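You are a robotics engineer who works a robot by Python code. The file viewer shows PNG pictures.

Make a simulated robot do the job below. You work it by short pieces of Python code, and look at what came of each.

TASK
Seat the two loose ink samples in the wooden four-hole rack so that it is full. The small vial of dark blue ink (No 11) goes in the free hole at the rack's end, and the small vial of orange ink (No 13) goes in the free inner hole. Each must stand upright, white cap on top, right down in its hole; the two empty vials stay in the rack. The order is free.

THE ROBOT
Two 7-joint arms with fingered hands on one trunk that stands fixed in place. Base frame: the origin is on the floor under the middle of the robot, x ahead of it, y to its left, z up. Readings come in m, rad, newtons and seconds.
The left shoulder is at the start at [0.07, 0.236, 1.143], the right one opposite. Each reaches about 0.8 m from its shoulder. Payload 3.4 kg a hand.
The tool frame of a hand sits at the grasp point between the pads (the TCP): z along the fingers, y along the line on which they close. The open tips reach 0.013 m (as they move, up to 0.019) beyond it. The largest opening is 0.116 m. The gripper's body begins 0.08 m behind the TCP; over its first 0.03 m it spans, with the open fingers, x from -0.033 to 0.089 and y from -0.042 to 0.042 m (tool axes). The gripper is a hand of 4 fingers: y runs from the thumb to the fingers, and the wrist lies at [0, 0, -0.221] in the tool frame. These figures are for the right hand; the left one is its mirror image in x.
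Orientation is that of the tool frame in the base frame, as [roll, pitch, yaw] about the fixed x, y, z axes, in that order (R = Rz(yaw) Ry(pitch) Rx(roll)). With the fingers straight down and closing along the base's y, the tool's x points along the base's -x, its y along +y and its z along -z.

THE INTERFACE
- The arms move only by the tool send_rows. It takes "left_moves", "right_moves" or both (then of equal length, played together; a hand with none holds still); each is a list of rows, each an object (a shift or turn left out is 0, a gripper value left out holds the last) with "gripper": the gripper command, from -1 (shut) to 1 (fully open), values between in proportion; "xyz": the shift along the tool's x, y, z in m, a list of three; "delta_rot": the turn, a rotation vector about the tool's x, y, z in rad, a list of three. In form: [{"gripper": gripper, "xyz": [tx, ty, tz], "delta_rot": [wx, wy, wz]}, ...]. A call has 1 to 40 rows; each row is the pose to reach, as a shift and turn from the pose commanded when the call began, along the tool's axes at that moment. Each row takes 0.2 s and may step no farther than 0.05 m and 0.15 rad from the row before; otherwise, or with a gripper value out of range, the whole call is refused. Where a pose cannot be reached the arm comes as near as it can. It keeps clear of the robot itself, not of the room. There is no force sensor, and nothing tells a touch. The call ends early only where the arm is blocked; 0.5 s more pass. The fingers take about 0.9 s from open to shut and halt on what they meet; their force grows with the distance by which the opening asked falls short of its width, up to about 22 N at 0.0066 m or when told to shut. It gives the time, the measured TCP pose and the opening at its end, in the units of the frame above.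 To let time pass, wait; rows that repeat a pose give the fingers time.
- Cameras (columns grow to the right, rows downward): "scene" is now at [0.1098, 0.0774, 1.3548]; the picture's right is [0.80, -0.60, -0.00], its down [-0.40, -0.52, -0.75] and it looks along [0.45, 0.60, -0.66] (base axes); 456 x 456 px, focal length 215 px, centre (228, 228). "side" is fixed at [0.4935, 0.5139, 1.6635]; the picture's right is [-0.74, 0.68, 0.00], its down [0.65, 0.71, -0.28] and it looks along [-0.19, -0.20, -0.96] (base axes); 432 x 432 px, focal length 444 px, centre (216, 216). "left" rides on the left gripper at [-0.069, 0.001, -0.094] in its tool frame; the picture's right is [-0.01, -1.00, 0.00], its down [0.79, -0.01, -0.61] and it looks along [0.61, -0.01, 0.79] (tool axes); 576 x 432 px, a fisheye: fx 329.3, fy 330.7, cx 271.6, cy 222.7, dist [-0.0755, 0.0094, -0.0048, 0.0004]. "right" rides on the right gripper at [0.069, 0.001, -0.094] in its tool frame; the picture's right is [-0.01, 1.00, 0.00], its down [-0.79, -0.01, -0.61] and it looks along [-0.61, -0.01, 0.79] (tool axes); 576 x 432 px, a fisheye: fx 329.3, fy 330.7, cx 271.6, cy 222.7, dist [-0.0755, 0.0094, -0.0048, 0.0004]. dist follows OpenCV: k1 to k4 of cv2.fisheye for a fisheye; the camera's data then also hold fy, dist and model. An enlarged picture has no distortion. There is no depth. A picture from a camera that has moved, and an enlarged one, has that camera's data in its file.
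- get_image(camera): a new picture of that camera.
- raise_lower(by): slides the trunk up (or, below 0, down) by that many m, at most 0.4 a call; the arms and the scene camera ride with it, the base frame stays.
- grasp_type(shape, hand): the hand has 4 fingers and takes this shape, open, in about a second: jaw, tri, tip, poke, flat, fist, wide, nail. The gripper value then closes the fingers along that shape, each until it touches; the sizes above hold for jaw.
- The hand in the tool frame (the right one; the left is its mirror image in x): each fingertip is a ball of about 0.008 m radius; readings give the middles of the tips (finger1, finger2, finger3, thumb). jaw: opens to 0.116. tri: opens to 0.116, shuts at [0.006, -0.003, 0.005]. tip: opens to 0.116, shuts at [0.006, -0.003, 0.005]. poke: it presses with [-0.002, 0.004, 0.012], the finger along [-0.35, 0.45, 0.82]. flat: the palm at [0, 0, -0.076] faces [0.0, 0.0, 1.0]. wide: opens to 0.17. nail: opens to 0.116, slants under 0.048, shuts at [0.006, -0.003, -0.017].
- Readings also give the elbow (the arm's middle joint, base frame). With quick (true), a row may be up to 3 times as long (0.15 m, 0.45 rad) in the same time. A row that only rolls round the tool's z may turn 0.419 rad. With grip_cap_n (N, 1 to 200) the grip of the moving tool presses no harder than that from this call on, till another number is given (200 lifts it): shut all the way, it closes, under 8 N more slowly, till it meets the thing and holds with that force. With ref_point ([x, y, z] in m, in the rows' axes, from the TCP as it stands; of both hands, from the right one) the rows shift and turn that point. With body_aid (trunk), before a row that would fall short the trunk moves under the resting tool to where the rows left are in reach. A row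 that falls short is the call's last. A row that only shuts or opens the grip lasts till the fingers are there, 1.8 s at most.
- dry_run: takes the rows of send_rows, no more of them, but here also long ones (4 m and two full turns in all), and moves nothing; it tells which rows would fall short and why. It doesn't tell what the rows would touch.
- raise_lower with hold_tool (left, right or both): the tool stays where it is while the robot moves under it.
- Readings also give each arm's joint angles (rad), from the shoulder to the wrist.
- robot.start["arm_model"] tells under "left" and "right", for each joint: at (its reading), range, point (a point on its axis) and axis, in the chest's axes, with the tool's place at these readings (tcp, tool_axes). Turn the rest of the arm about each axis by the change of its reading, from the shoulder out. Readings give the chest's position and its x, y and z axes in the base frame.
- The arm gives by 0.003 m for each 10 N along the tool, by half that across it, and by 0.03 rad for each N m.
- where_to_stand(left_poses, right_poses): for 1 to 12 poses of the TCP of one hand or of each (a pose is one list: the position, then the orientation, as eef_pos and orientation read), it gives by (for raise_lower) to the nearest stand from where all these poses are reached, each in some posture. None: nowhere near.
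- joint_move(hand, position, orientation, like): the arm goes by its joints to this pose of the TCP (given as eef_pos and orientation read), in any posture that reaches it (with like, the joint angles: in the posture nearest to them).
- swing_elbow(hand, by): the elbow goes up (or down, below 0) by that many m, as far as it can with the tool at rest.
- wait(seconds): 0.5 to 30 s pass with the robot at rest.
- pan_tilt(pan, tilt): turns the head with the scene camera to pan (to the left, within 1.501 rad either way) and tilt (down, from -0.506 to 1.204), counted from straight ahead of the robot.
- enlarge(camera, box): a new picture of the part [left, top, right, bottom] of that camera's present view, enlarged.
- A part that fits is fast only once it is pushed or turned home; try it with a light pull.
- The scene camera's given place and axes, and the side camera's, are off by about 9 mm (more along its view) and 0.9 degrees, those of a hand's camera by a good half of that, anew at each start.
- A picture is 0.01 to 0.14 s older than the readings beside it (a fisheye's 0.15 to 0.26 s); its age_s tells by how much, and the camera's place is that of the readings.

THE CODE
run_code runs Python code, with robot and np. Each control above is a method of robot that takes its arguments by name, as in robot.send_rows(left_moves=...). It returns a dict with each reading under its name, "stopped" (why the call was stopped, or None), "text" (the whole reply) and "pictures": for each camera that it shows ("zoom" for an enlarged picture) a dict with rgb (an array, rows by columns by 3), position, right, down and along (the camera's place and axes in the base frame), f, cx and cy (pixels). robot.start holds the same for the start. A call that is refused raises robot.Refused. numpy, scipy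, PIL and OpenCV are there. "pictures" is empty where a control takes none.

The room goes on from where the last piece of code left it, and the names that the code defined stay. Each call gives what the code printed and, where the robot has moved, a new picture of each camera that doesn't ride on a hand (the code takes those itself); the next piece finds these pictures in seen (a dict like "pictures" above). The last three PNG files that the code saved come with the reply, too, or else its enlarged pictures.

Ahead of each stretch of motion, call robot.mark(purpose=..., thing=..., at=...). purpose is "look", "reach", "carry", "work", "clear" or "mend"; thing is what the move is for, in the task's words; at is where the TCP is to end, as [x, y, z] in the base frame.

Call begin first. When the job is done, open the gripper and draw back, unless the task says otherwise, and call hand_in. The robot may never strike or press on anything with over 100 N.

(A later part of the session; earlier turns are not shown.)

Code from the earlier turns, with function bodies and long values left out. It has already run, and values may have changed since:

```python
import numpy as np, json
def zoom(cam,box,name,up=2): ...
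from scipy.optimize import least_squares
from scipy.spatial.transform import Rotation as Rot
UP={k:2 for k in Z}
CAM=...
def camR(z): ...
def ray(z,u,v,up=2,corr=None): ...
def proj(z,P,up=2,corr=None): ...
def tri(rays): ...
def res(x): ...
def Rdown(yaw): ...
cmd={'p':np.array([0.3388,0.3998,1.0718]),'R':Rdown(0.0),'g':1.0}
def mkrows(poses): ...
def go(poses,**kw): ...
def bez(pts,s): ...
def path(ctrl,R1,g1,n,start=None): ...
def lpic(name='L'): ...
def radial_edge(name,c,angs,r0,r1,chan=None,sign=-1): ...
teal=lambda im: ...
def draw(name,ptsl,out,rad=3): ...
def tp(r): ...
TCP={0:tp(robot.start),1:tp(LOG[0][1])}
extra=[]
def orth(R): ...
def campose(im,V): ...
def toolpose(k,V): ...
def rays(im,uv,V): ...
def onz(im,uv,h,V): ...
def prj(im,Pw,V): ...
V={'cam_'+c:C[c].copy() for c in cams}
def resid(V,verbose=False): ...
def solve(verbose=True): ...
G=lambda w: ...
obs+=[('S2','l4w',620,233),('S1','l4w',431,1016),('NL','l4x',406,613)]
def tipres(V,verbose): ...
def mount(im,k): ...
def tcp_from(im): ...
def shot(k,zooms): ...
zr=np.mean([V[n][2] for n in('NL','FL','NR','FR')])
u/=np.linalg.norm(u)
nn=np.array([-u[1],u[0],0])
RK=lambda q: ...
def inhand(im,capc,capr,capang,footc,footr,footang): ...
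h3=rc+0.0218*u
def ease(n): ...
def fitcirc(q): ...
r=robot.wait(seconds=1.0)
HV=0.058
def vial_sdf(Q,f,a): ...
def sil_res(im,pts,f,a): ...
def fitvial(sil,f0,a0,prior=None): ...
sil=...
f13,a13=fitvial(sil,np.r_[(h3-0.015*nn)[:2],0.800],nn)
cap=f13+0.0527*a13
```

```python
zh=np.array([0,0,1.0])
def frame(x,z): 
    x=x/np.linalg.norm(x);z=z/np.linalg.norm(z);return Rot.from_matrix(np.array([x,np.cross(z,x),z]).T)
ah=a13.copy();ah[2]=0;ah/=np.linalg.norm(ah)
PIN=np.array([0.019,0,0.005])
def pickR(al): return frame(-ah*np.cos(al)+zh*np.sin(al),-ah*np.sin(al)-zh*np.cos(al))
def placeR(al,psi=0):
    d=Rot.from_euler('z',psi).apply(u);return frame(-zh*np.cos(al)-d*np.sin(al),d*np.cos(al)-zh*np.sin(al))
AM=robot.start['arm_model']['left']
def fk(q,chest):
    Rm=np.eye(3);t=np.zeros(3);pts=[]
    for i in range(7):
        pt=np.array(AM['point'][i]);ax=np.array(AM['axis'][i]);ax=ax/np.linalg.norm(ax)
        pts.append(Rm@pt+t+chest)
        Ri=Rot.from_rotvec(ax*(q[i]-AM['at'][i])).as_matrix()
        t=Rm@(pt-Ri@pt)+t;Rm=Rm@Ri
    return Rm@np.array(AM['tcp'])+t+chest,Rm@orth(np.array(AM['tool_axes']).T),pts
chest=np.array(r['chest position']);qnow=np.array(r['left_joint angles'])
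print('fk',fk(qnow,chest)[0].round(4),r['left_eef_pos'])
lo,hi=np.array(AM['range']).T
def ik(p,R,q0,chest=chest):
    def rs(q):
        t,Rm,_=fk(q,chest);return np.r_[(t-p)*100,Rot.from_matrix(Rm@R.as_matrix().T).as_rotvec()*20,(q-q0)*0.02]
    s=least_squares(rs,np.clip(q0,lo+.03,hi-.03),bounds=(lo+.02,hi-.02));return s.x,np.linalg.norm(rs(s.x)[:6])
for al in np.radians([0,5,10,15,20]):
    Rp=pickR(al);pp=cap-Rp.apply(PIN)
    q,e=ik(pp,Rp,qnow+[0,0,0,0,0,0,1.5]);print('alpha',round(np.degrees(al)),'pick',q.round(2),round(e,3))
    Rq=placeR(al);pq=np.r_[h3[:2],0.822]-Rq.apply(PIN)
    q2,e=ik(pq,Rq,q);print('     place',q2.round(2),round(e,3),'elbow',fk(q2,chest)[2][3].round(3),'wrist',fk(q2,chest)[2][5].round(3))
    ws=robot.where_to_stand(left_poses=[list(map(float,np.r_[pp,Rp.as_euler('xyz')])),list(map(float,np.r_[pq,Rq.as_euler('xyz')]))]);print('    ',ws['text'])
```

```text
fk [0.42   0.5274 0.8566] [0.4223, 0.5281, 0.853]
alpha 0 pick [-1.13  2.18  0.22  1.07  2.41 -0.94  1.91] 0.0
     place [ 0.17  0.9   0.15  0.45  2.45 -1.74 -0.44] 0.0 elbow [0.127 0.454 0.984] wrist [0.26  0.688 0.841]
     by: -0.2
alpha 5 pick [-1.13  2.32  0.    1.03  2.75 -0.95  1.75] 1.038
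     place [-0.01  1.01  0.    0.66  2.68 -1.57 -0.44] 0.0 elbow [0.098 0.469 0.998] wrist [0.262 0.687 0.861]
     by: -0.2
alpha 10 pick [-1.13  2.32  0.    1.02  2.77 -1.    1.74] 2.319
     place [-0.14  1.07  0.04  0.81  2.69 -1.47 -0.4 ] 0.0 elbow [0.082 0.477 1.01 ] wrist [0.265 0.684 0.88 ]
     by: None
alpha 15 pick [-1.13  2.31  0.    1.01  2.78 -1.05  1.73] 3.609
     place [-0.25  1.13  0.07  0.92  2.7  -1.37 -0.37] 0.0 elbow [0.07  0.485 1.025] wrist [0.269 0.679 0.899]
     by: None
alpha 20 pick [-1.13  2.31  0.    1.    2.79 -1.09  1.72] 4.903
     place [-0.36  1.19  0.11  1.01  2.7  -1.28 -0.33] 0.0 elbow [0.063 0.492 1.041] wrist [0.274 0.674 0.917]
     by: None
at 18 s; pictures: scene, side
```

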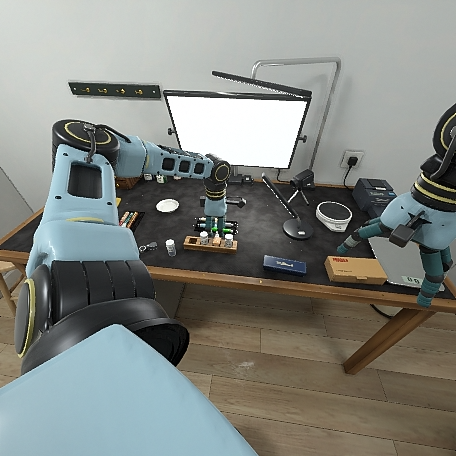

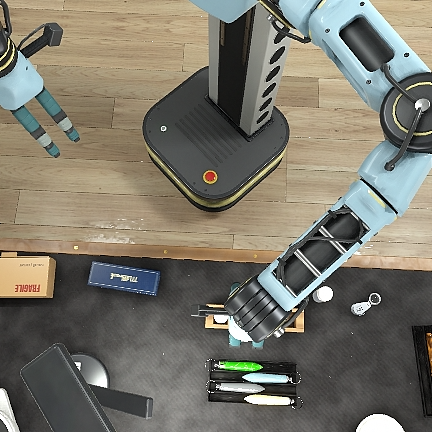

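```python
import warnings;warnings.filterwarnings('ignore')
Rp=pickR(0.0);pp=cap-Rp.apply(PIN);print(pp.round(4))
pre=pp+[0,0,0.055]
g1=G(0.044)
ps=path([[cmd['p'][0],cmd['p'][1],0.875],pre+[0,0,0.02],pre],Rp,g1,10)+[(pp,Rp,g1)]
print(robot.dry_run(left_moves=mkrows(ps))['text'])
for dz in (0,-0.05,-0.1,-0.15,-0.2):
    ch=chest+[0,0,dz]
    out=[]
    for al in (0,-5):
        R_=pickR(np.radians(al));q,e=ik(cap-R_.apply(PIN),R_,qnow+[0,0,0,0,0,0,1.5],ch);out.append((q.round(2),round(e,2)))
    print('dz',dz,'pick',out)
    Rq=placeR(0,np.radians(-8));q2,e=ik(np.r_[h3[:2],0.822]-Rq.apply(PIN),Rq,np.array([0.17,0.9,0.15,0.45,2.45,-1.74,-0.44]),ch)
    print('    direct',q2.round(2),round(e,2),fk(q2,ch)[2][3].round(3))
    for psi in(45,70,90):
        Rq=placeR(0,np.radians(psi));q2,e=ik(np.r_[0.40,0.45,0.815]-Rq.apply(PIN),Rq,q,ch)
        print('    desk',psi,q2.round(2),round(e,2),'elbow',fk(q2,ch)[2][3].round(3),'wrist',fk(q2,ch)[2][5].round(3))
```

```text
[0.4645 0.5651 0.8045]
every row is in reach
left fingertips at the last pose, as now bent (base frame): [[0.463, 0.594, 0.8], [0.434, 0.569, 0.8], [0.464, 0.534, 0.8], [0.492, 0.558, 0.8]]
dz 0 pick [(array([-1.13,  2.18,  0.22,  1.07,  2.41, -0.94,  1.91]), np.float64(0.0)), (array([-1.09,  2.02,  0.39,  1.22,  2.04, -0.92,  2.11]), np.float64(0.0))]
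    direct [ 0.44  0.9   0.23  0.2   2.09 -1.91 -0.5 ] 1.38 [0.167 0.454 1.005]
    desk 45 [-1.08  1.03  0.19  1.87  1.2   0.78  1.34] 0.0 elbow [-0.035  0.475  1.055] wrist [0.174 0.45  0.834]
    desk 70 [-0.84  0.69  0.06  2.03  1.66  0.81  0.61] 0.0 elbow [-0.066  0.412  0.981] wrist [0.195 0.354 0.834]
    desk 90 [-0.47 -0.38  0.4   2.11 -1.54 -0.25  2.98] 1.83 elbow [-0.021  0.146  0.9  ] wrist [0.241 0.294 0.858]
dz -0.05 pick [(array([-1.01,  2.03,  0.42,  1.14,  2.11, -1.13,  2.04]), np.float64(0.0)), (array([-0.88,  1.97,  0.34,  1.28,  1.97, -1.05,  2.14]), np.float64(0.0))]
    direct [ 0.3   0.98  0.09  0.43  2.41 -1.87 -0.36] 0.0 [0.143 0.465 0.958]
    desk 45 [-1.13  0.77  0.47  2.04  0.93  0.48  1.51] 0.0 elbow [-0.088  0.436  0.99 ] wrist [0.174 0.45  0.834]
    desk 70 [-0.67 -0.11  0.47  2.22  0.8  -0.    0.98] 0.0 elbow [-0.078  0.221  0.862] wrist [0.195 0.354 0.834]
    desk 90 [-0.49 -0.38  0.37  2.21 -1.55 -0.28  2.98] 0.14 elbow [-0.027  0.145  0.853] wrist [0.24  0.29  0.836]
dz -0.1 pick [(array([-0.85,  2.02,  0.39,  1.17,  2.06, -1.25,  2.06]), np.float64(0.0)), (array([-0.71,  1.95,  0.32,  1.31,  1.93, -1.18,  2.15]), np.float64(0.0))]
    direct [ 0.    1.04  0.28  0.77  2.54 -1.74 -0.19] 0.0 [0.099 0.477 0.913]
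    desk 45 [-0.68  0.1   0.76  2.19  1.87 -0.54  0.25] 0.0 elbow [-0.082  0.285  0.82 ] wrist [0.174 0.45  0.834]
    desk 70 [-0.63 -0.17  0.53  2.38  0.51 -0.18  1.26] 0.0 elbow [-0.07   0.206  0.809] wrist [0.195 0.354 0.834]
    desk 90 [-0.65  0.34  0.11  2.36 -1.14 -0.96  2.98] 0.0 elbow [-0.062  0.331  0.821] wrist [0.24  0.29  0.834]
dz -0.15 pick [(array([-0.72,  2.03,  0.38,  1.16,  2.05, -1.37,  2.06]), np.float64(0.0)), (array([-0.58,  1.96,  0.31,  1.3 ,  1.92, -1.31,  2.15]), np.float64(0.0))]
    direct [-0.12  1.07  0.47  0.95  2.55 -1.69 -0.04] 0.0 [0.082 0.483 0.871]
    desk 45 [-0.74  0.19  0.83  2.32  1.75 -0.48  0.53] 0.0 elbow [-0.093  0.311  0.785] wrist [0.174 0.45  0.834]
    desk 70 [-0.92  0.41  0.49  2.49 -0.8  -0.5   2.98] 0.5 elbow [-0.109  0.359  0.824] wrist [0.196 0.357 0.828]
    desk 90 [ 2.16  2.36 -2.55  2.49 -0.51 -0.95  2.98] 6.26 elbow [-0.068  0.441  0.872] wrist [0.227 0.365 0.864]
dz -0.2 pick [(array([-0.64,  2.06,  0.39,  1.12,  2.05, -1.48,  2.05]), np.float64(0.0)), (array([-0.5 ,  2.  ,  0.33,  1.26,  1.94, -1.42,  2.13]), np.float64(0.0))]
    direct [-0.15  1.08  0.62  1.05  2.5  -1.67  0.11] 0.0 [0.077 0.485 0.826]
    desk 45 [-0.79  0.29  0.93  2.41  1.6  -0.47  0.85] 0.0 elbow [-0.097  0.338  0.75 ] wrist [0.174 0.45  0.834]
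    desk 70 [-0.9   0.48  0.6   2.49 -0.71 -0.46  2.98] 2.99 elbow [-0.099  0.377  0.779] wrist [0.205 0.377 0.802]
    desk 90 [-0.54  0.87  0.09  2.49 -0.83 -1.45  2.98] 2.51 elbow [0.006 0.447 0.778] wrist [0.263 0.287 0.809]
at 18 s; pictures: scene, side
```

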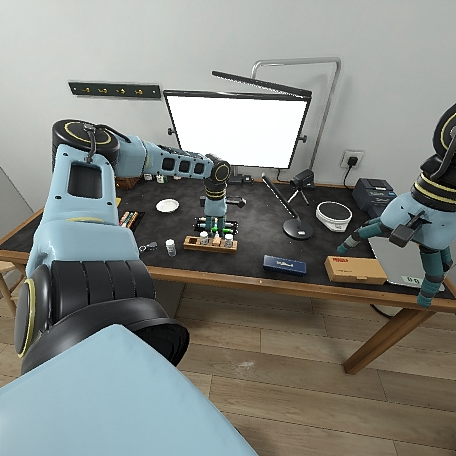

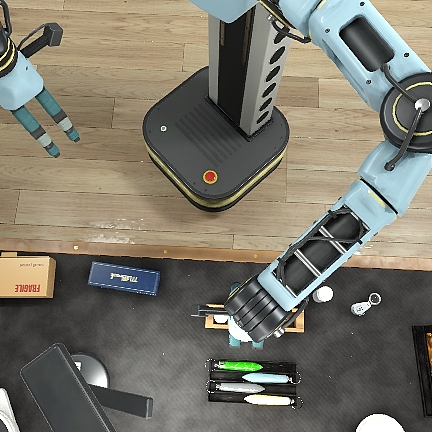

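```python
zoom('scene',[245,150,335,240],'sL');UP['sL']=2;CAM['sL']='scene'
zoom('side',[10,292,150+20,432],'dL');UP['dL']=2;CAM['dL']='side'
```

```text
sL {'position': array([0.1103, 0.0778, 1.3547]), 'right': array([ 0.7965, -0.6046, -0.0008]), 'down': array([-0.399 , -0.5248, -0.7519]), 'along': array([ 0.4542,  0.5992, -0.6592]), 'f': 1090.1, 'cx': -86.1, 'cy': 395.2, 'age_s': 0.029} (456, 456, 3)
dL {'position': array([0.4935, 0.5139, 1.6635]), 'right': array([-0.7351,  0.6779,  0.    ]), 'down': array([ 0.6511,  0.7061, -0.2783]), 'along': array([-0.1887, -0.2046, -0.9605]), 'f': 1198.3, 'cx': 556.2, 'cy': -151.2, 'age_s': 0.041} (432, 432, 3)
at 18 s; pictures: sL.png, dL.png
```

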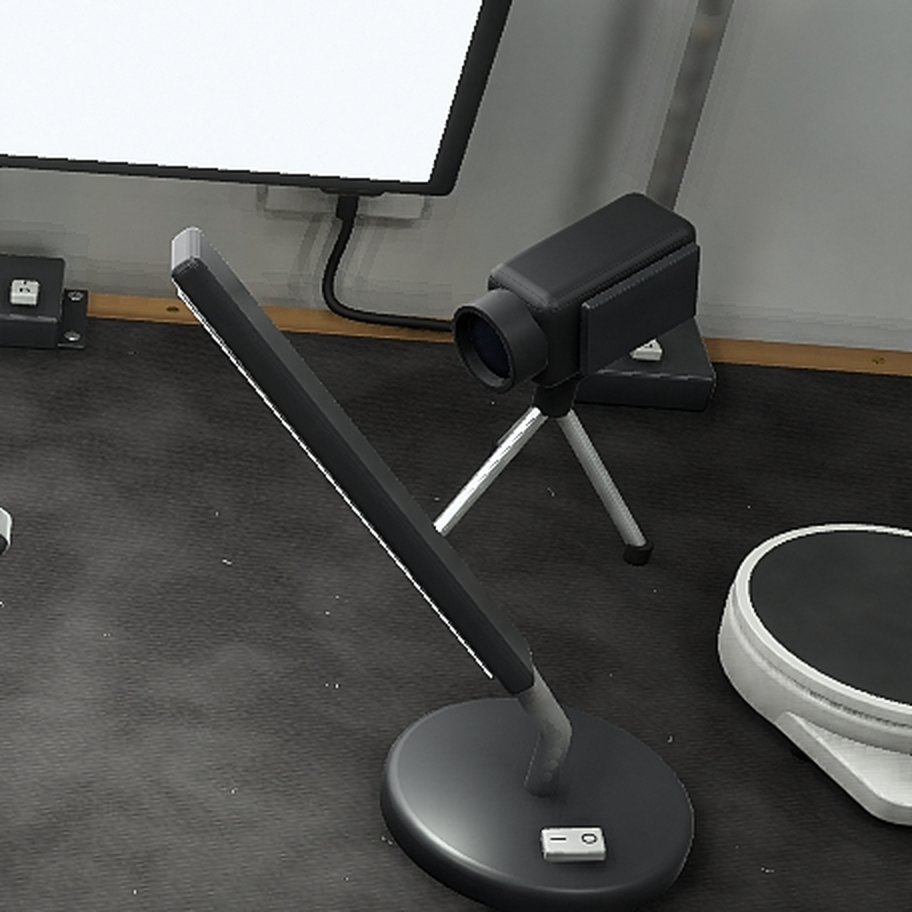

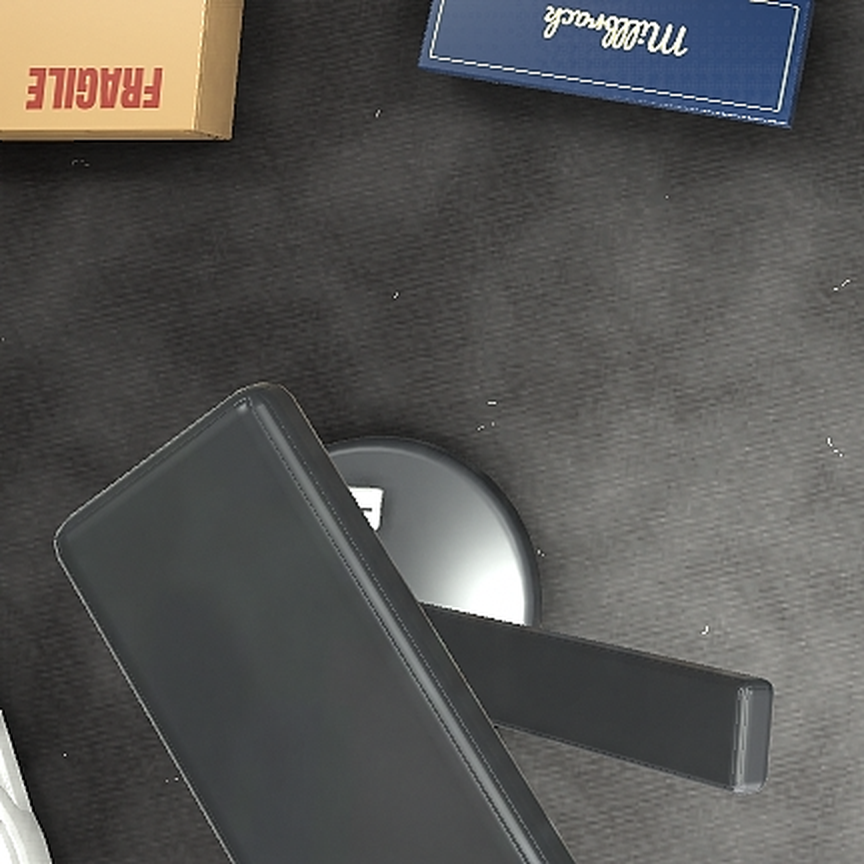

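```python
pre=pp+[0,0,0.043]
ps=path([[cmd['p'][0],cmd['p'][1],0.872],pre+[0,0,0.03],pre],Rp,g1,11)
mx=max(np.linalg.norm((b[1]*a[1].inv()).as_rotvec()) for a,b in zip(ps[:-1],ps[1:]));print(mx)
if mx>0.145: ps=path([[cmd['p'][0],cmd['p'][1],0.872],pre+[0,0,0.03],pre],Rp,g1,16)
robot.mark(purpose='mend',thing='small vial of orange ink (No 13)',at=[float(a) for a in pp])
r=go(ps+[ps[-1]])
shot(10,{'l12':[150,60,400,310]})
zoom('scene',[203,208,263,268],'s12');UP['s12']=2;CAM['s12']='scene'
print(TCP[10][0].round(4))
```

```text
0.20219929835796613
stopped None t 22.0
pos [0.4634, 0.5646, 0.8487] err [-0.0011 -0.0005  0.0012] roterr(base) [-0.0014  0.0041  0.0061]
width 0.0425 tips [[-0.0189, 0.0302, 0.0048], [0.0187, 0.0292, 0.0049], [0.0185, -0.0305, 0.0051], [-0.0179, -0.0292, 0.0044]]
joints [-0.962, 2.077, 0.297, 1.159, 2.187, -1.079, 2.025] elbow [0.1995, 0.472, 1.2025] chest [0.0038, 0.0026, 1.1421]
l12 {'position': array([0.5162, 0.6105, 0.9427]), 'right': array([ 0.6547, -0.7559, -0.0011]), 'down': array([-0.5995, -0.5201,  0.6083]), 'along': array([-0.4604, -0.3976, -0.7936]), 'f': 632.6, 'cx': 278.7, 'cy': 383.0, 'age_s': 0.254} (576, 576, 3)
s12 {'position': array([0.1107, 0.0779, 1.3547]), 'right': array([ 0.7965, -0.6046, -0.001 ]), 'down': array([-0.3993, -0.5248, -0.7518]), 'along': array([ 0.454 ,  0.5992, -0.6594]), 'f': 1635.1, 'cx': 190.0, 'cy': 152.0, 'age_s': 0.033} (456, 456, 3)
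[0.4633 0.5656 0.8491]
at 22 s; pictures: scene, side, l12.png, s12.png
```

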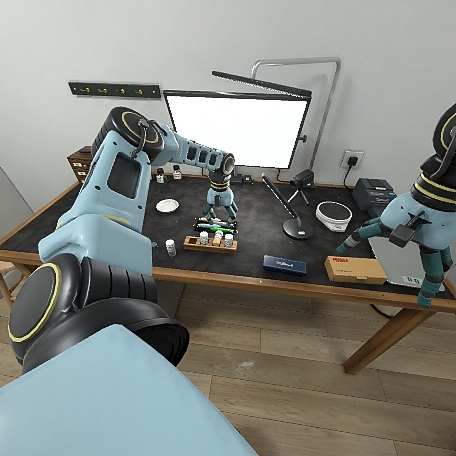

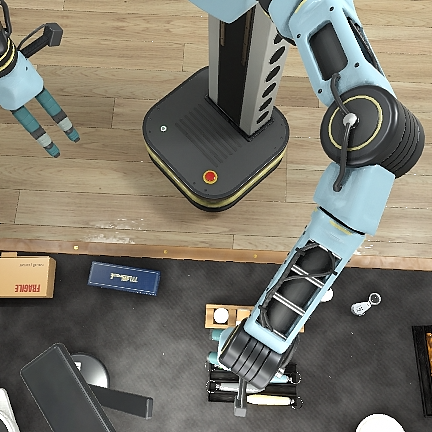

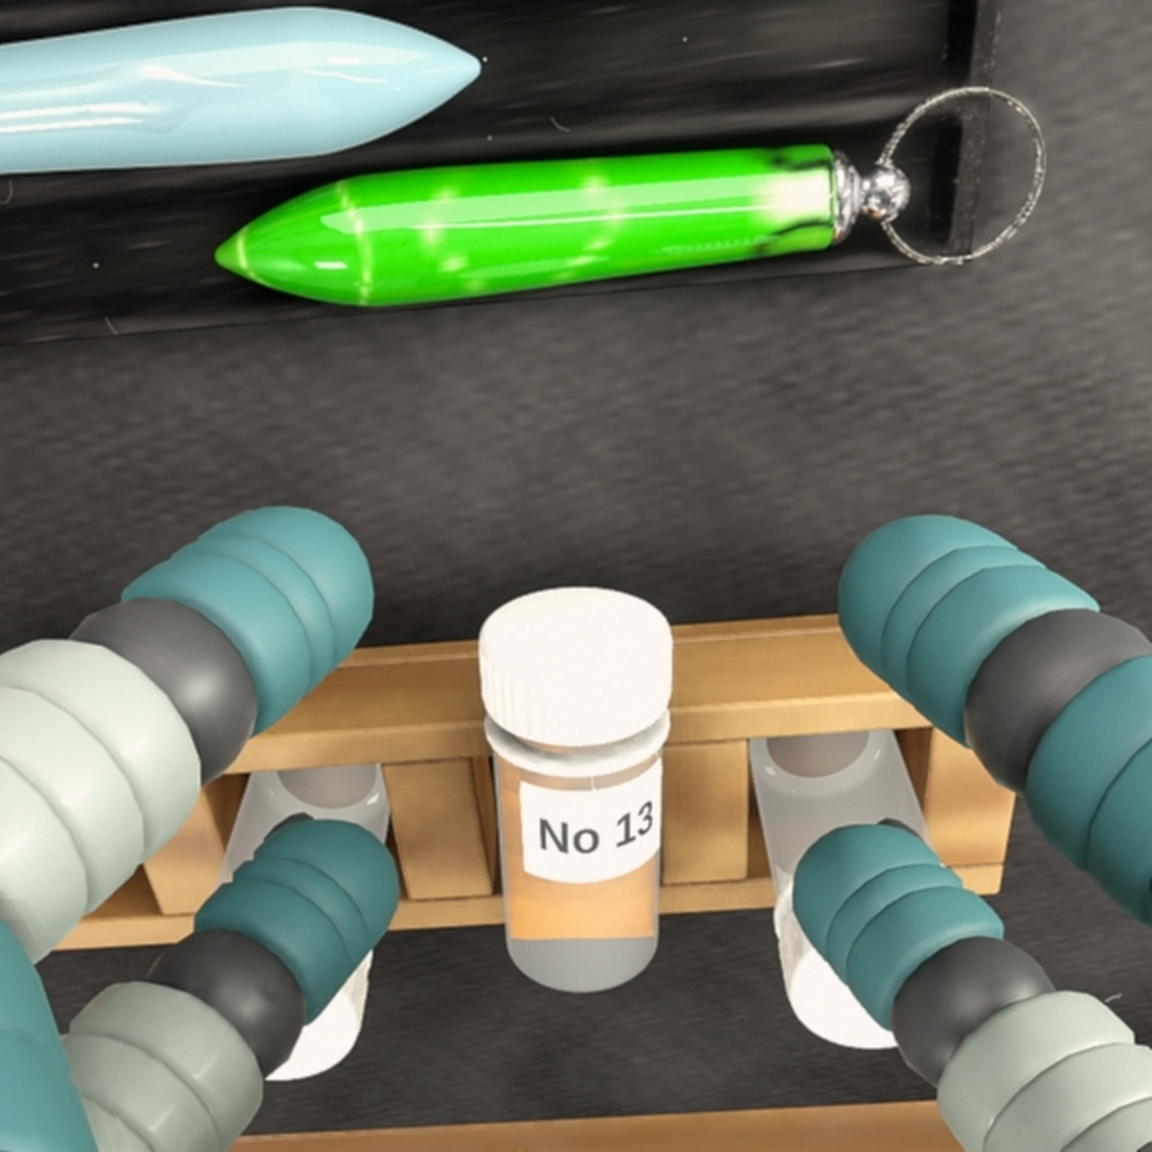

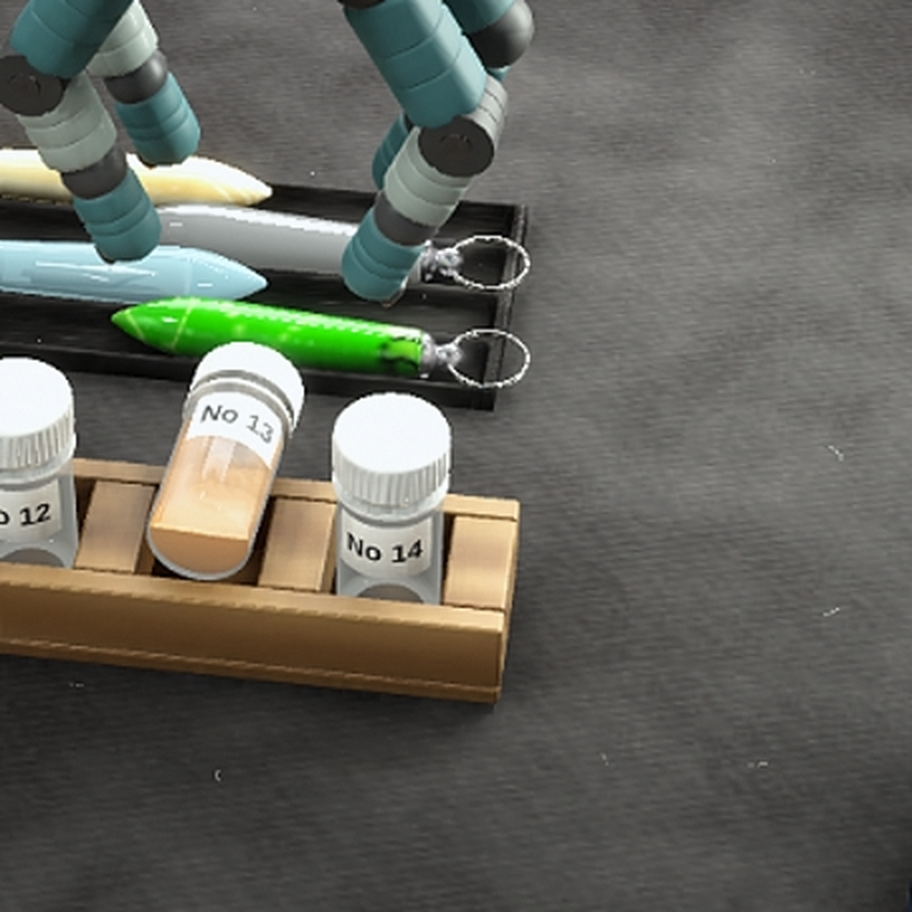

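```python
rackobs=[('l11',0.0799,.0145,512,153),('l11',0.0799,-.0145,770,158),('l11',0.0363,.0145,517,527),('l11',0.0363,-.0145,738,530),('l11',-0.0073,.0145,521,803),('l11',-0.0073,-.0145,711,806),
('l7a',0.0363,.0145,376,506),('l7a',0.0363,-.0145,966,515),
('l12',0.0944,-.0216,1000,892),('l12',0.0363,-.0145,662,884),('l12',0.0509,-.0145,748,877),('l12',0.0509,.0145,749,741),('l12',-0.0073,-.0145,406,899),('l12',0.0073,-.0145,491,893),('l12',-0.0073,.0145,384,764),('l12',-0.0509,-.0145,161,914)]
obs+=[('g','l12',216,257),('g','l11',60,792)]
def rackframe(V):
    rc=np.mean([V[n] for n in('NL','FL','NR','FR')],0)
    u=(V['NR']+V['FR']-V['NL']-V['FL']).copy();u[2]=0;u/=np.linalg.norm(u);return rc,u,np.array([-u[1],u[0],0])
def rackres(V,verbose):
    rc,u,n=rackframe(V);r=[]
    for im,a,b,x,y in rackobs:
        p,d=rays(im,[x,y],V);d=d[0];w=rc+a*u+b*n-p;e=w-d*(w@d);r+=list(e/0.0004)
        if verbose: print((im,a,b,round(float(np.linalg.norm(e))*1e3,2)),end=' ')
    return r
extra.append(rackres)
solve(False);rackres(V,True)
rc,u,nn=rackframe(V);zr=rc[2];h3=rc+0.0218*u;h1=rc-0.0654*u
sil=[sil[0],('l12',np.array([(580,587),(530,597),(630,597),(480,640),(671,640),(480,680),(672,680),(499,830),(662,830),(505,920),(659,920),(530,975),(582,992),(635,977)],float),0.0003),
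 ('s12',np.array([(148,528),(165,565),(205,580),(245,560),(272,490),(168,468),(245,341),(205,358),(285,355),(303,390)],float),0.0008)]
f13,a13=fitvial(sil,f13,a13)
print('\nfoot',f13.round(4),RK(f13).round(4),'axis',a13.round(3))
cap=f13+0.0522*a13;t,R=toolpose(10,V)
print('cap',cap.round(4),RK(cap).round(4),'in tool',(R.T@(cap-t)).round(4),'axis in tool',(R.T@a13).round(3))
```

```text
cost 65.22149539369161
cam_scene [ 0.0045  0.0127  0.007   0.0007  0.0128 -0.0014] +- [0.0035 0.0037 0.002  0.0047 0.0045 0.0029]
cam_side [ 0.0045  0.0019  0.001  -0.0109  0.0066 -0.0088] +- [0.0049 0.0045 0.0025 0.0051 0.0055 0.0035]
cam_left [-0.005  -0.0039 -0.0079  0.0011  0.0007 -0.0029] +- [0.0004 0.0005 0.0008 0.002  0.0025 0.0022]
cam_right [-0.0013  0.0001 -0.0051  0.0071  0.0028  0.007 ] +- [0.0014 0.002  0.0024 0.0041 0.0036 0.003 ]
FL [0.3519 0.6268 0.7865] +- [0.0006 0.0006 0.0009]
FR [0.4859 0.4932 0.7865] +- [0.0005 0.0005 0.0009]
NL [0.3214 0.5962 0.7866] +- [0.0006 0.0006 0.0009]
NR [0.4556 0.4626 0.7866] +- [0.0006 0.0005 0.0009]
S1 [0.3146 0.4558 0.7612] +- [0.0006 0.0006 0.001 ]
S2 [0.4451 0.325  0.7612] +- [0.0006 0.0005 0.001 ]
c11 [0.2774 0.6009 0.8195] +- [0.0008 0.0009 0.001 ]
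c12 [0.3885 0.5601 0.8261] +- [0.0007 0.0008 0.0012]
c13 [0.4457 0.4034 0.8195] +- [0.0005 0.0005 0.001 ]
c14 [0.4501 0.4984 0.8262] +- [0.0006 0.0007 0.0012]
g [0.4541 0.6213 0.7715] +- [0.0006 0.0005 0.0011]
shot0 [-0.      0.0001  0.0004  0.0018 -0.0007  0.0005] +- [0.0005 0.0004 0.0005 0.0018 0.0017 0.0015]
shot1 [ 0.0001  0.0014 -0.0001  0.0005 -0.0009 -0.0006] +- [0.0003 0.0004 0.0004 0.0016 0.0017 0.0014]
rcap [0.0132] +- [0.0002]
rbody [0.0124] +- [0.0002]
ztab [0.7619] +- [0.0012]
rtip [0.0076] +- [0.0002]
tipz [0.005] +- [0.0005]
shot2 [ 0. -0.  0. -0.  0. -0.] +- [0.0005 0.0005 0.0005 0.002  0.002  0.002 ]
shot3 [ 0.0003 -0.0003 -0.0001 -0.     -0.0008  0.0007] +- [0.0003 0.0004 0.0004 0.0016 0.0017 0.0015]
tip_l2 [-0.0006 -0.0004  0.0001 -0.0007 -0.0005  0.0005  0.0002  0.0002] +- [0.0004 0.0004 0.0004 0.0005 0.0003 0.0004 0.0003 0.0004]
tip_l4 [ 0.0001 -0.0003 -0.0003 -0.0002  0.0001  0.0006 -0.0004  0.0004] +- [0.0003 0.0005 0.0003 0.0005 0.0003 0.0004 0.0003 0.0004]
shot4 [ 0. -0. -0.  0. -0.  0.] +- [0.0005 0.0005 0.0005 0.002  0.002  0.002 ]
shot5 [ 0.  0.  0. -0. -0. -0.] +- [0.0005 0.0005 0.0005 0.002  0.002  0.002 ]
shot6 [-0.0012  0.0003  0.0002  0.0003  0.0008 -0.0001] +- [0.0005 0.0004 0.0005 0.002  0.002  0.002 ]
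shot7 [-0. -0.  0. -0.  0.  0.] +- [0.0005 0.0005 0.0005 0.002  0.002  0.002 ]
shot8 [ 0.  0. -0. -0. -0. -0.] +- [0.0005 0.0005 0.0005 0.002  0.002  0.002 ]
shot9 [ 0.0001 -0.0004 -0.0004 -0.0003  0.0003  0.004 ] +- [0.0004 0.0004 0.0004 0.0019 0.002  0.0028]
shot10 [ 0.0005 -0.0006 -0.0001 -0.0025 -0.0015 -0.0051] +- [0.0004 0.0005 0.0004 0.0024 0.0021 0.0029]
('l11', 0.0799, 0.0145, 0.41) ('l11', 0.0799, -0.0145, 0.42) ('l11', 0.0363, 0.0145, 0.06) ('l11', 0.0363, -0.0145, 0.36) ('l11', -0.0073, 0.0145, 0.08) ('l11', -0.0073, -0.0145, 0.17) ('l7a', 0.0363, 0.0145, 0.5) ('l7a', 0.0363, -0.0145, 0.3) ('l12', 0.0944, -0.0216, 0.57) ('l12', 0.0363, -0.0145, 0.21) ('l12', 0.0509, -0.0145, 0.43) ('l12', 0.0509, 0.0145, 0.25) ('l12', -0.0073, -0.0145, 0.47) ('l12', 0.0073, -0.0145, 0.26) ('l12', -0.0073, 0.0145, 0.4) ('l12', -0.0509, -0.0145, 0.38) l11a [ 0.16  0.09 -0.06 -0.05  0.41  0.55  0.11  0.14 -0.04 -0.26  0.35  0.4
  0.29  0.29  0.24]
l12 [ 0.12 -0.28 -0.29  0.22 -0.41  0.59 -0.1   0.22  0.07  0.17  0.02 -0.28
 -0.02 -0.01]
s12 [-0.09  0.08  0.04 -0.65  0.42 -0.06  0.6  -0.13  0.82  0.16]

foot [0.4094 0.5182 0.7989] [[ 0.0227 -0.0147]] axis [ 0.741  0.67  -0.043]
cap [0.448  0.5532 0.7966] [[0.0254 0.0373]] in tool [0.0195 0.0011 0.0524] axis in tool [-0.999  0.036  0.039]
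at 22 s; pictures: none, as the robot has not moved
```

```python
f13b,a13b=fitvial(sil,f13,a13,prior=lambda f,a:[a[2]/0.008,(f[2]-zr-0.0124)/0.0005])
capb=f13b+0.0522*a13b;print(RK(f13b).round(4),a13b.round(3),'cap',capb.round(4),'in tool',(R.T@(capb-t)).round(4))
capm=(cap+2*capb)/3
dd=capm-(t+R@PIN);print(dd.round(4))
p=cmd['p']+dd
r=go(path([[p[0],p[1],0.83],p],Rp,g1,6)+[(p,Rp,g1)])
shot(11,{'l13':[190,160,370,340]})
zoom('scene',[203,214,243,254],'s13');UP['s13']=2;CAM['s13']='scene'
print(TCP[11][0].round(4))
```

```text
l11a [ 0.27  0.13 -0.12 -0.01  0.36  0.44  0.04  0.23 -0.05 -0.39  0.56  0.57
  0.21  0.26  0.22]
l12 [ 0.22 -0.14 -0.17  0.26 -0.55  0.59 -0.22  0.22  0.04  0.17  0.05 -0.19
  0.06  0.1 ]
s12 [-0.07  0.08  0.04 -0.7   0.44 -0.07  0.14 -0.44  0.42  0.05]
[[ 0.0227 -0.0147]] [ 0.742  0.669 -0.025] cap [0.4481 0.5532 0.7973] in tool [0.0194 0.0011 0.0518]
[-0.0011  0.0004 -0.047 ]
stopped None t 23.5
pos [0.4627, 0.565, 0.8007] err [-0.0006 -0.0005  0.0001] roterr(base) [-0.0007  0.0033  0.0021]
width 0.0426 tips [[-0.0189, 0.0302, 0.0048], [0.0187, 0.0292, 0.0049], [0.0185, -0.0305, 0.0051], [-0.0179, -0.0292, 0.0044]]
joints [-1.154, 2.105, 0.36, 1.091, 2.246, -0.981, 1.984] elbow [0.215, 0.4654, 1.1784] chest [0.0039, 0.0026, 1.1421]
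l13 {'position': array([0.5166, 0.6113, 0.8946]), 'right': array([ 6.533e-01, -7.571e-01,  2.000e-04]), 'down': array([-0.6007, -0.5181,  0.609 ]), 'along': array([-0.4609, -0.398 , -0.7932]), 'f': 964.3, 'cx': 259.2, 'cy': 196.2, 'age_s': 0.254} (576, 576, 3)
s13 {'position': array([0.1109, 0.0778, 1.3547]), 'right': array([ 0.7965, -0.6046, -0.0011]), 'down': array([-0.3994, -0.5248, -0.7518]), 'along': array([ 0.4539,  0.5992, -0.6594]), 'f': 2452.7, 'cx': 285.0, 'cy': 159.6, 'age_s': 0.033} (456, 456, 3)
[0.4636 0.5664 0.8011]
at 23 s; pictures: scene, side, l13.png, s13.png
```

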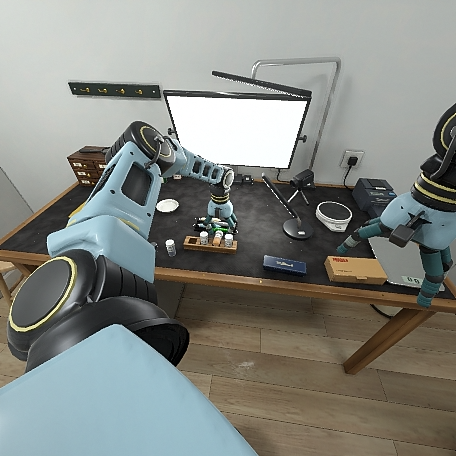

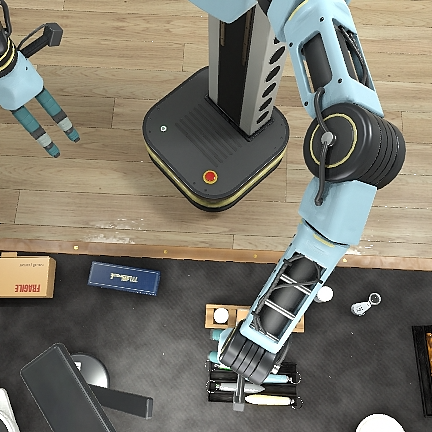

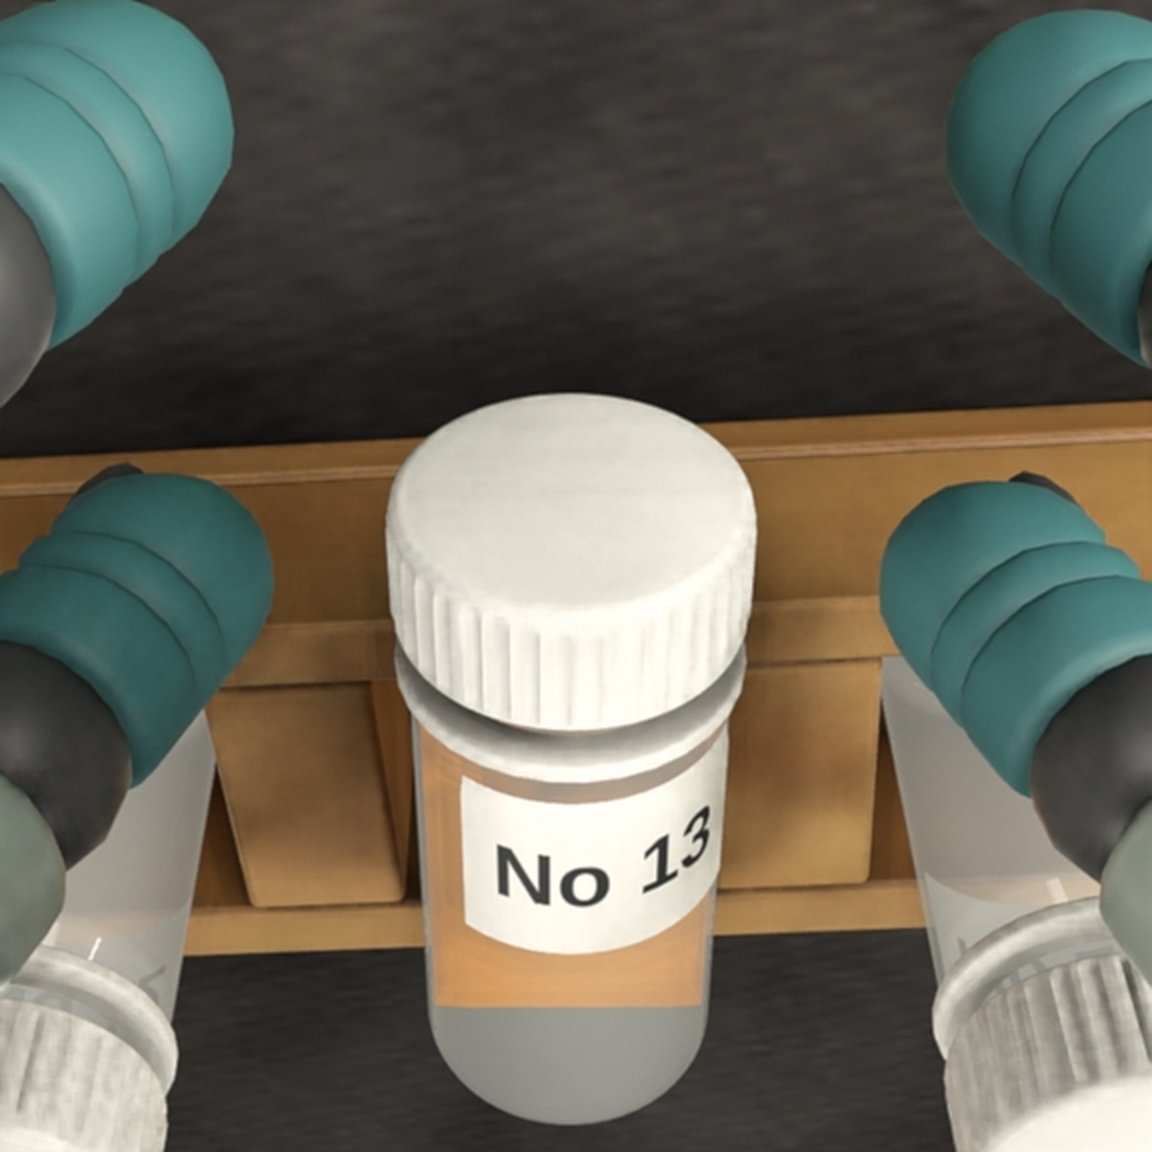

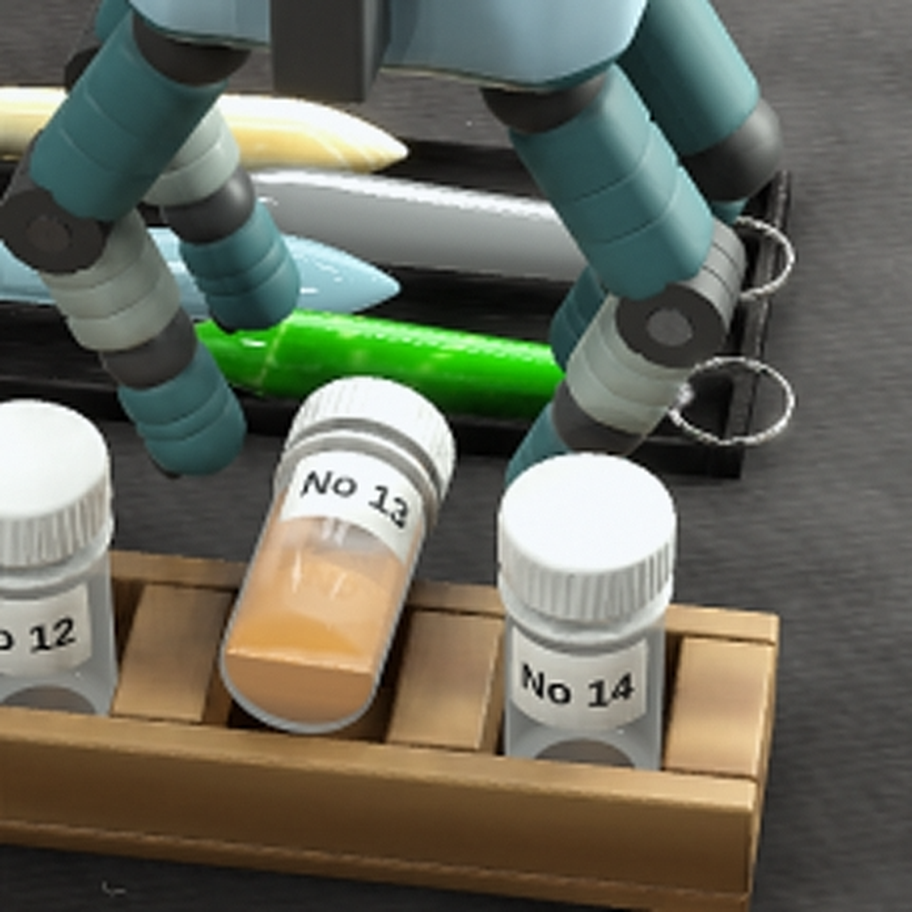

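```python
p=cmd['p']+[0,0,0.001]
r=go([(p,Rp,g1),(p,Rp,-1.0),(p,Rp,-1.0),(p,Rp,-1.0)],grip_cap_n=6)
shot(12,{'l14':[190,160,370,340]})
zoom('scene',[203,214,243,254],'s14');UP['s14']=2;CAM['s14']='scene'
```

```text
stopped None t 26.1
pos [0.4628, 0.5645, 0.8017] err [-0.0005 -0.001   0.0001] roterr(base) [0.0006 0.0018 0.0021]
width 0.0045 tips [[-0.0191, 0.0077, 0.0051], [0.0194, 0.0193, 0.004], [0.0188, -0.0193, 0.0036], [-0.0176, -0.0044, 0.0041]]
joints [-1.147, 2.103, 0.356, 1.098, 2.243, -0.983, 1.988] elbow [0.2158, 0.4669, 1.1801] chest [0.0038, 0.0026, 1.1421]
l14 {'position': array([0.5155, 0.611 , 0.897 ]), 'right': array([ 0.6539, -0.7566, -0.0029]), 'down': array([-0.5987, -0.5197,  0.6094]), 'along': array([-0.4625, -0.3968, -0.7928]), 'f': 964.3, 'cx': 259.2, 'cy': 196.2, 'age_s': 0.237} (576, 576, 3)
s14 {'position': array([0.1107, 0.0778, 1.3547]), 'right': array([ 0.7965, -0.6046, -0.001 ]), 'down': array([-0.3993, -0.5248, -0.7518]), 'along': array([ 0.454 ,  0.5992, -0.6594]), 'f': 2452.7, 'cx': 285.0, 'cy': 159.6, 'age_s': 0.05} (456, 456, 3)
at 26 s; pictures: scene, side, l14.png, s14.png
```

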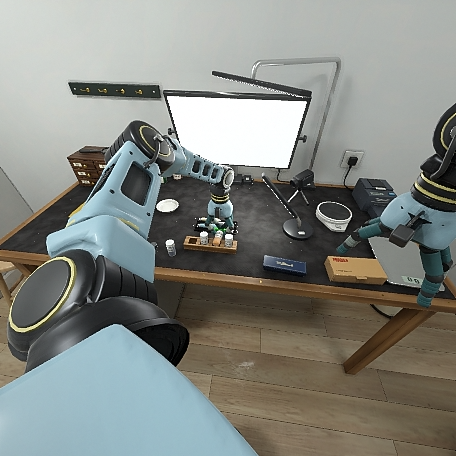

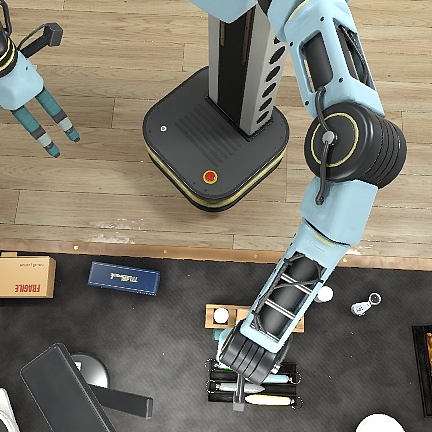

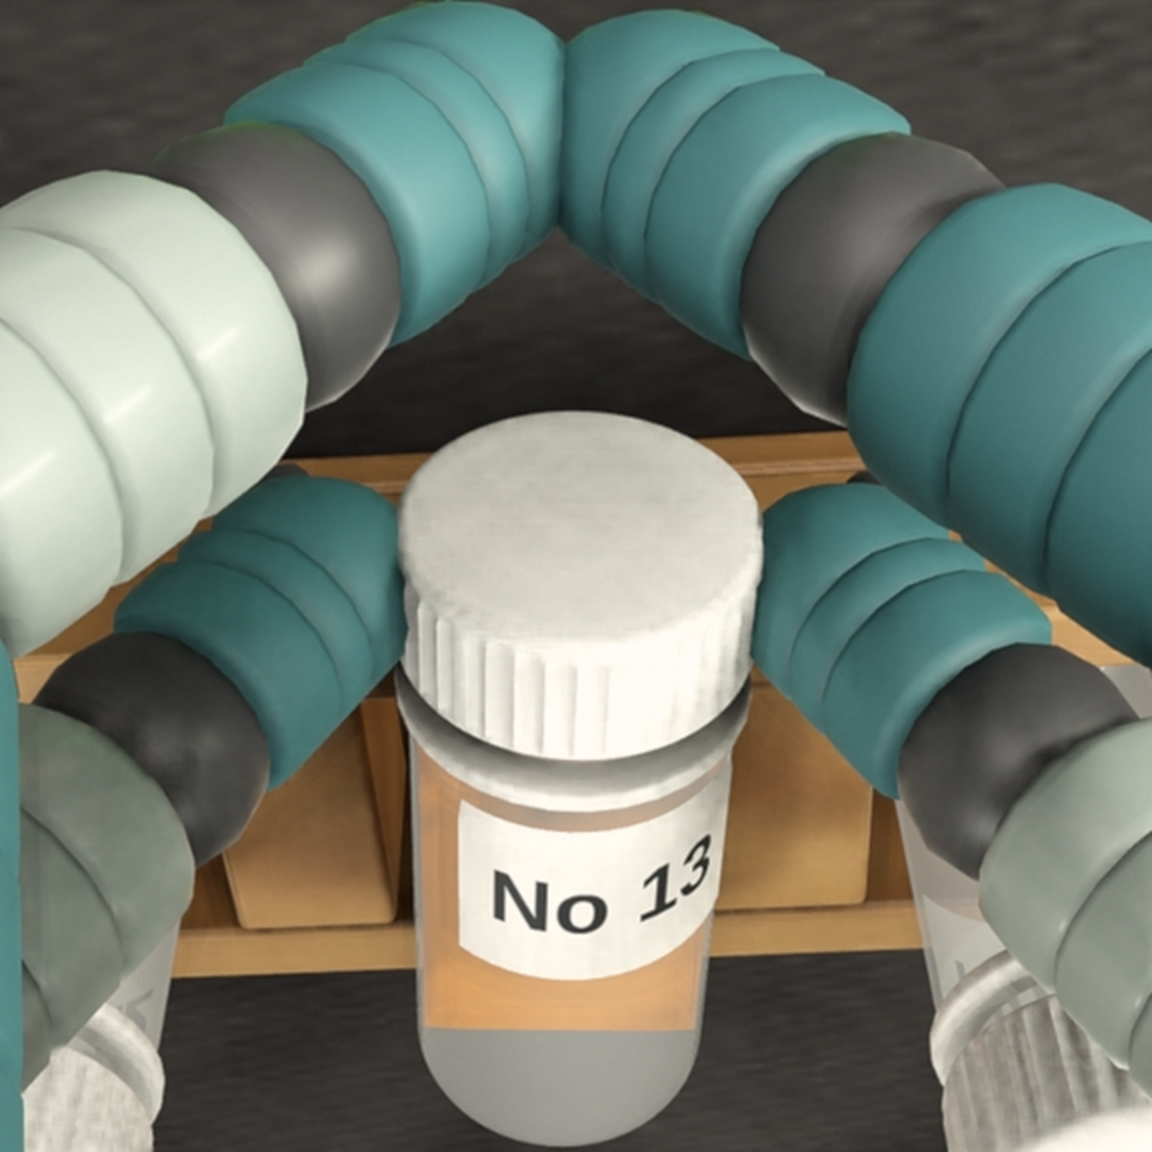

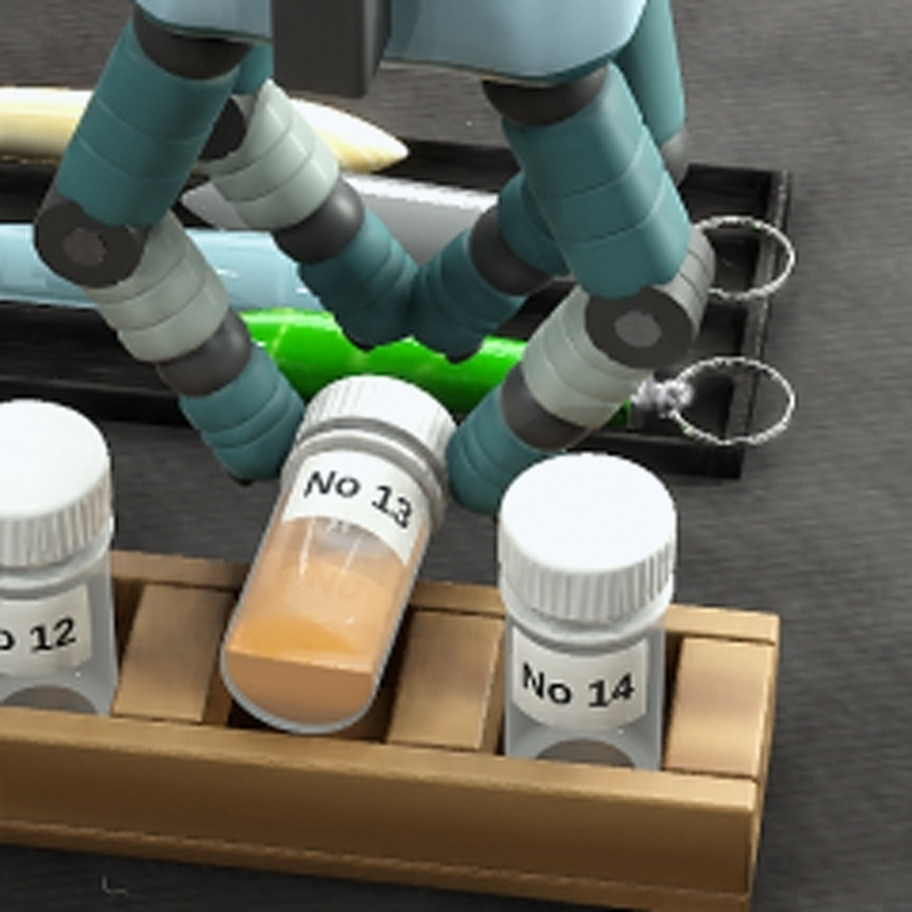

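```python
p=cmd['p'].copy()
r=go([(p+[0,0,h],Rp,-1.0) for h in(0.002,0.007,0.012,0.015,0.015)])
shot(13,{'l15':[190,160,370,340]})
zoom('scene',[203,214,243,254],'s15');UP['s15']=2;CAM['s15']='scene'
```

```text
stopped None t 27.4
pos [0.4627, 0.5647, 0.8163] err [-0.0006 -0.0008 -0.0003] roterr(base) [0.0006 0.0018 0.0021]
width 0.0045 tips [[-0.0191, 0.0077, 0.0051], [0.0194, 0.0193, 0.004], [0.0188, -0.0193, 0.0036], [-0.0176, -0.0044, 0.0041]]
joints [-1.082, 2.089, 0.337, 1.126, 2.217, -1.011, 2.004] elbow [0.208, 0.4683, 1.1872] chest [0.0038, 0.0026, 1.1421]
l15 {'position': array([0.5156, 0.6103, 0.9111]), 'right': array([ 0.6536, -0.7569, -0.0013]), 'down': array([-0.6007, -0.5197,  0.6076]), 'along': array([-0.4605, -0.3962, -0.7943]), 'f': 964.3, 'cx': 259.2, 'cy': 196.2, 'age_s': 0.224} (576, 576, 3)
s15 {'position': array([0.1107, 0.0778, 1.3547]), 'right': array([ 0.7965, -0.6046, -0.001 ]), 'down': array([-0.3993, -0.5248, -0.7518]), 'along': array([ 0.454 ,  0.5992, -0.6594]), 'f': 2452.7, 'cx': 285.0, 'cy': 159.6, 'age_s': 0.036} (456, 456, 3)
at 28 s; pictures: scene, side, l15.png, s15.png
```

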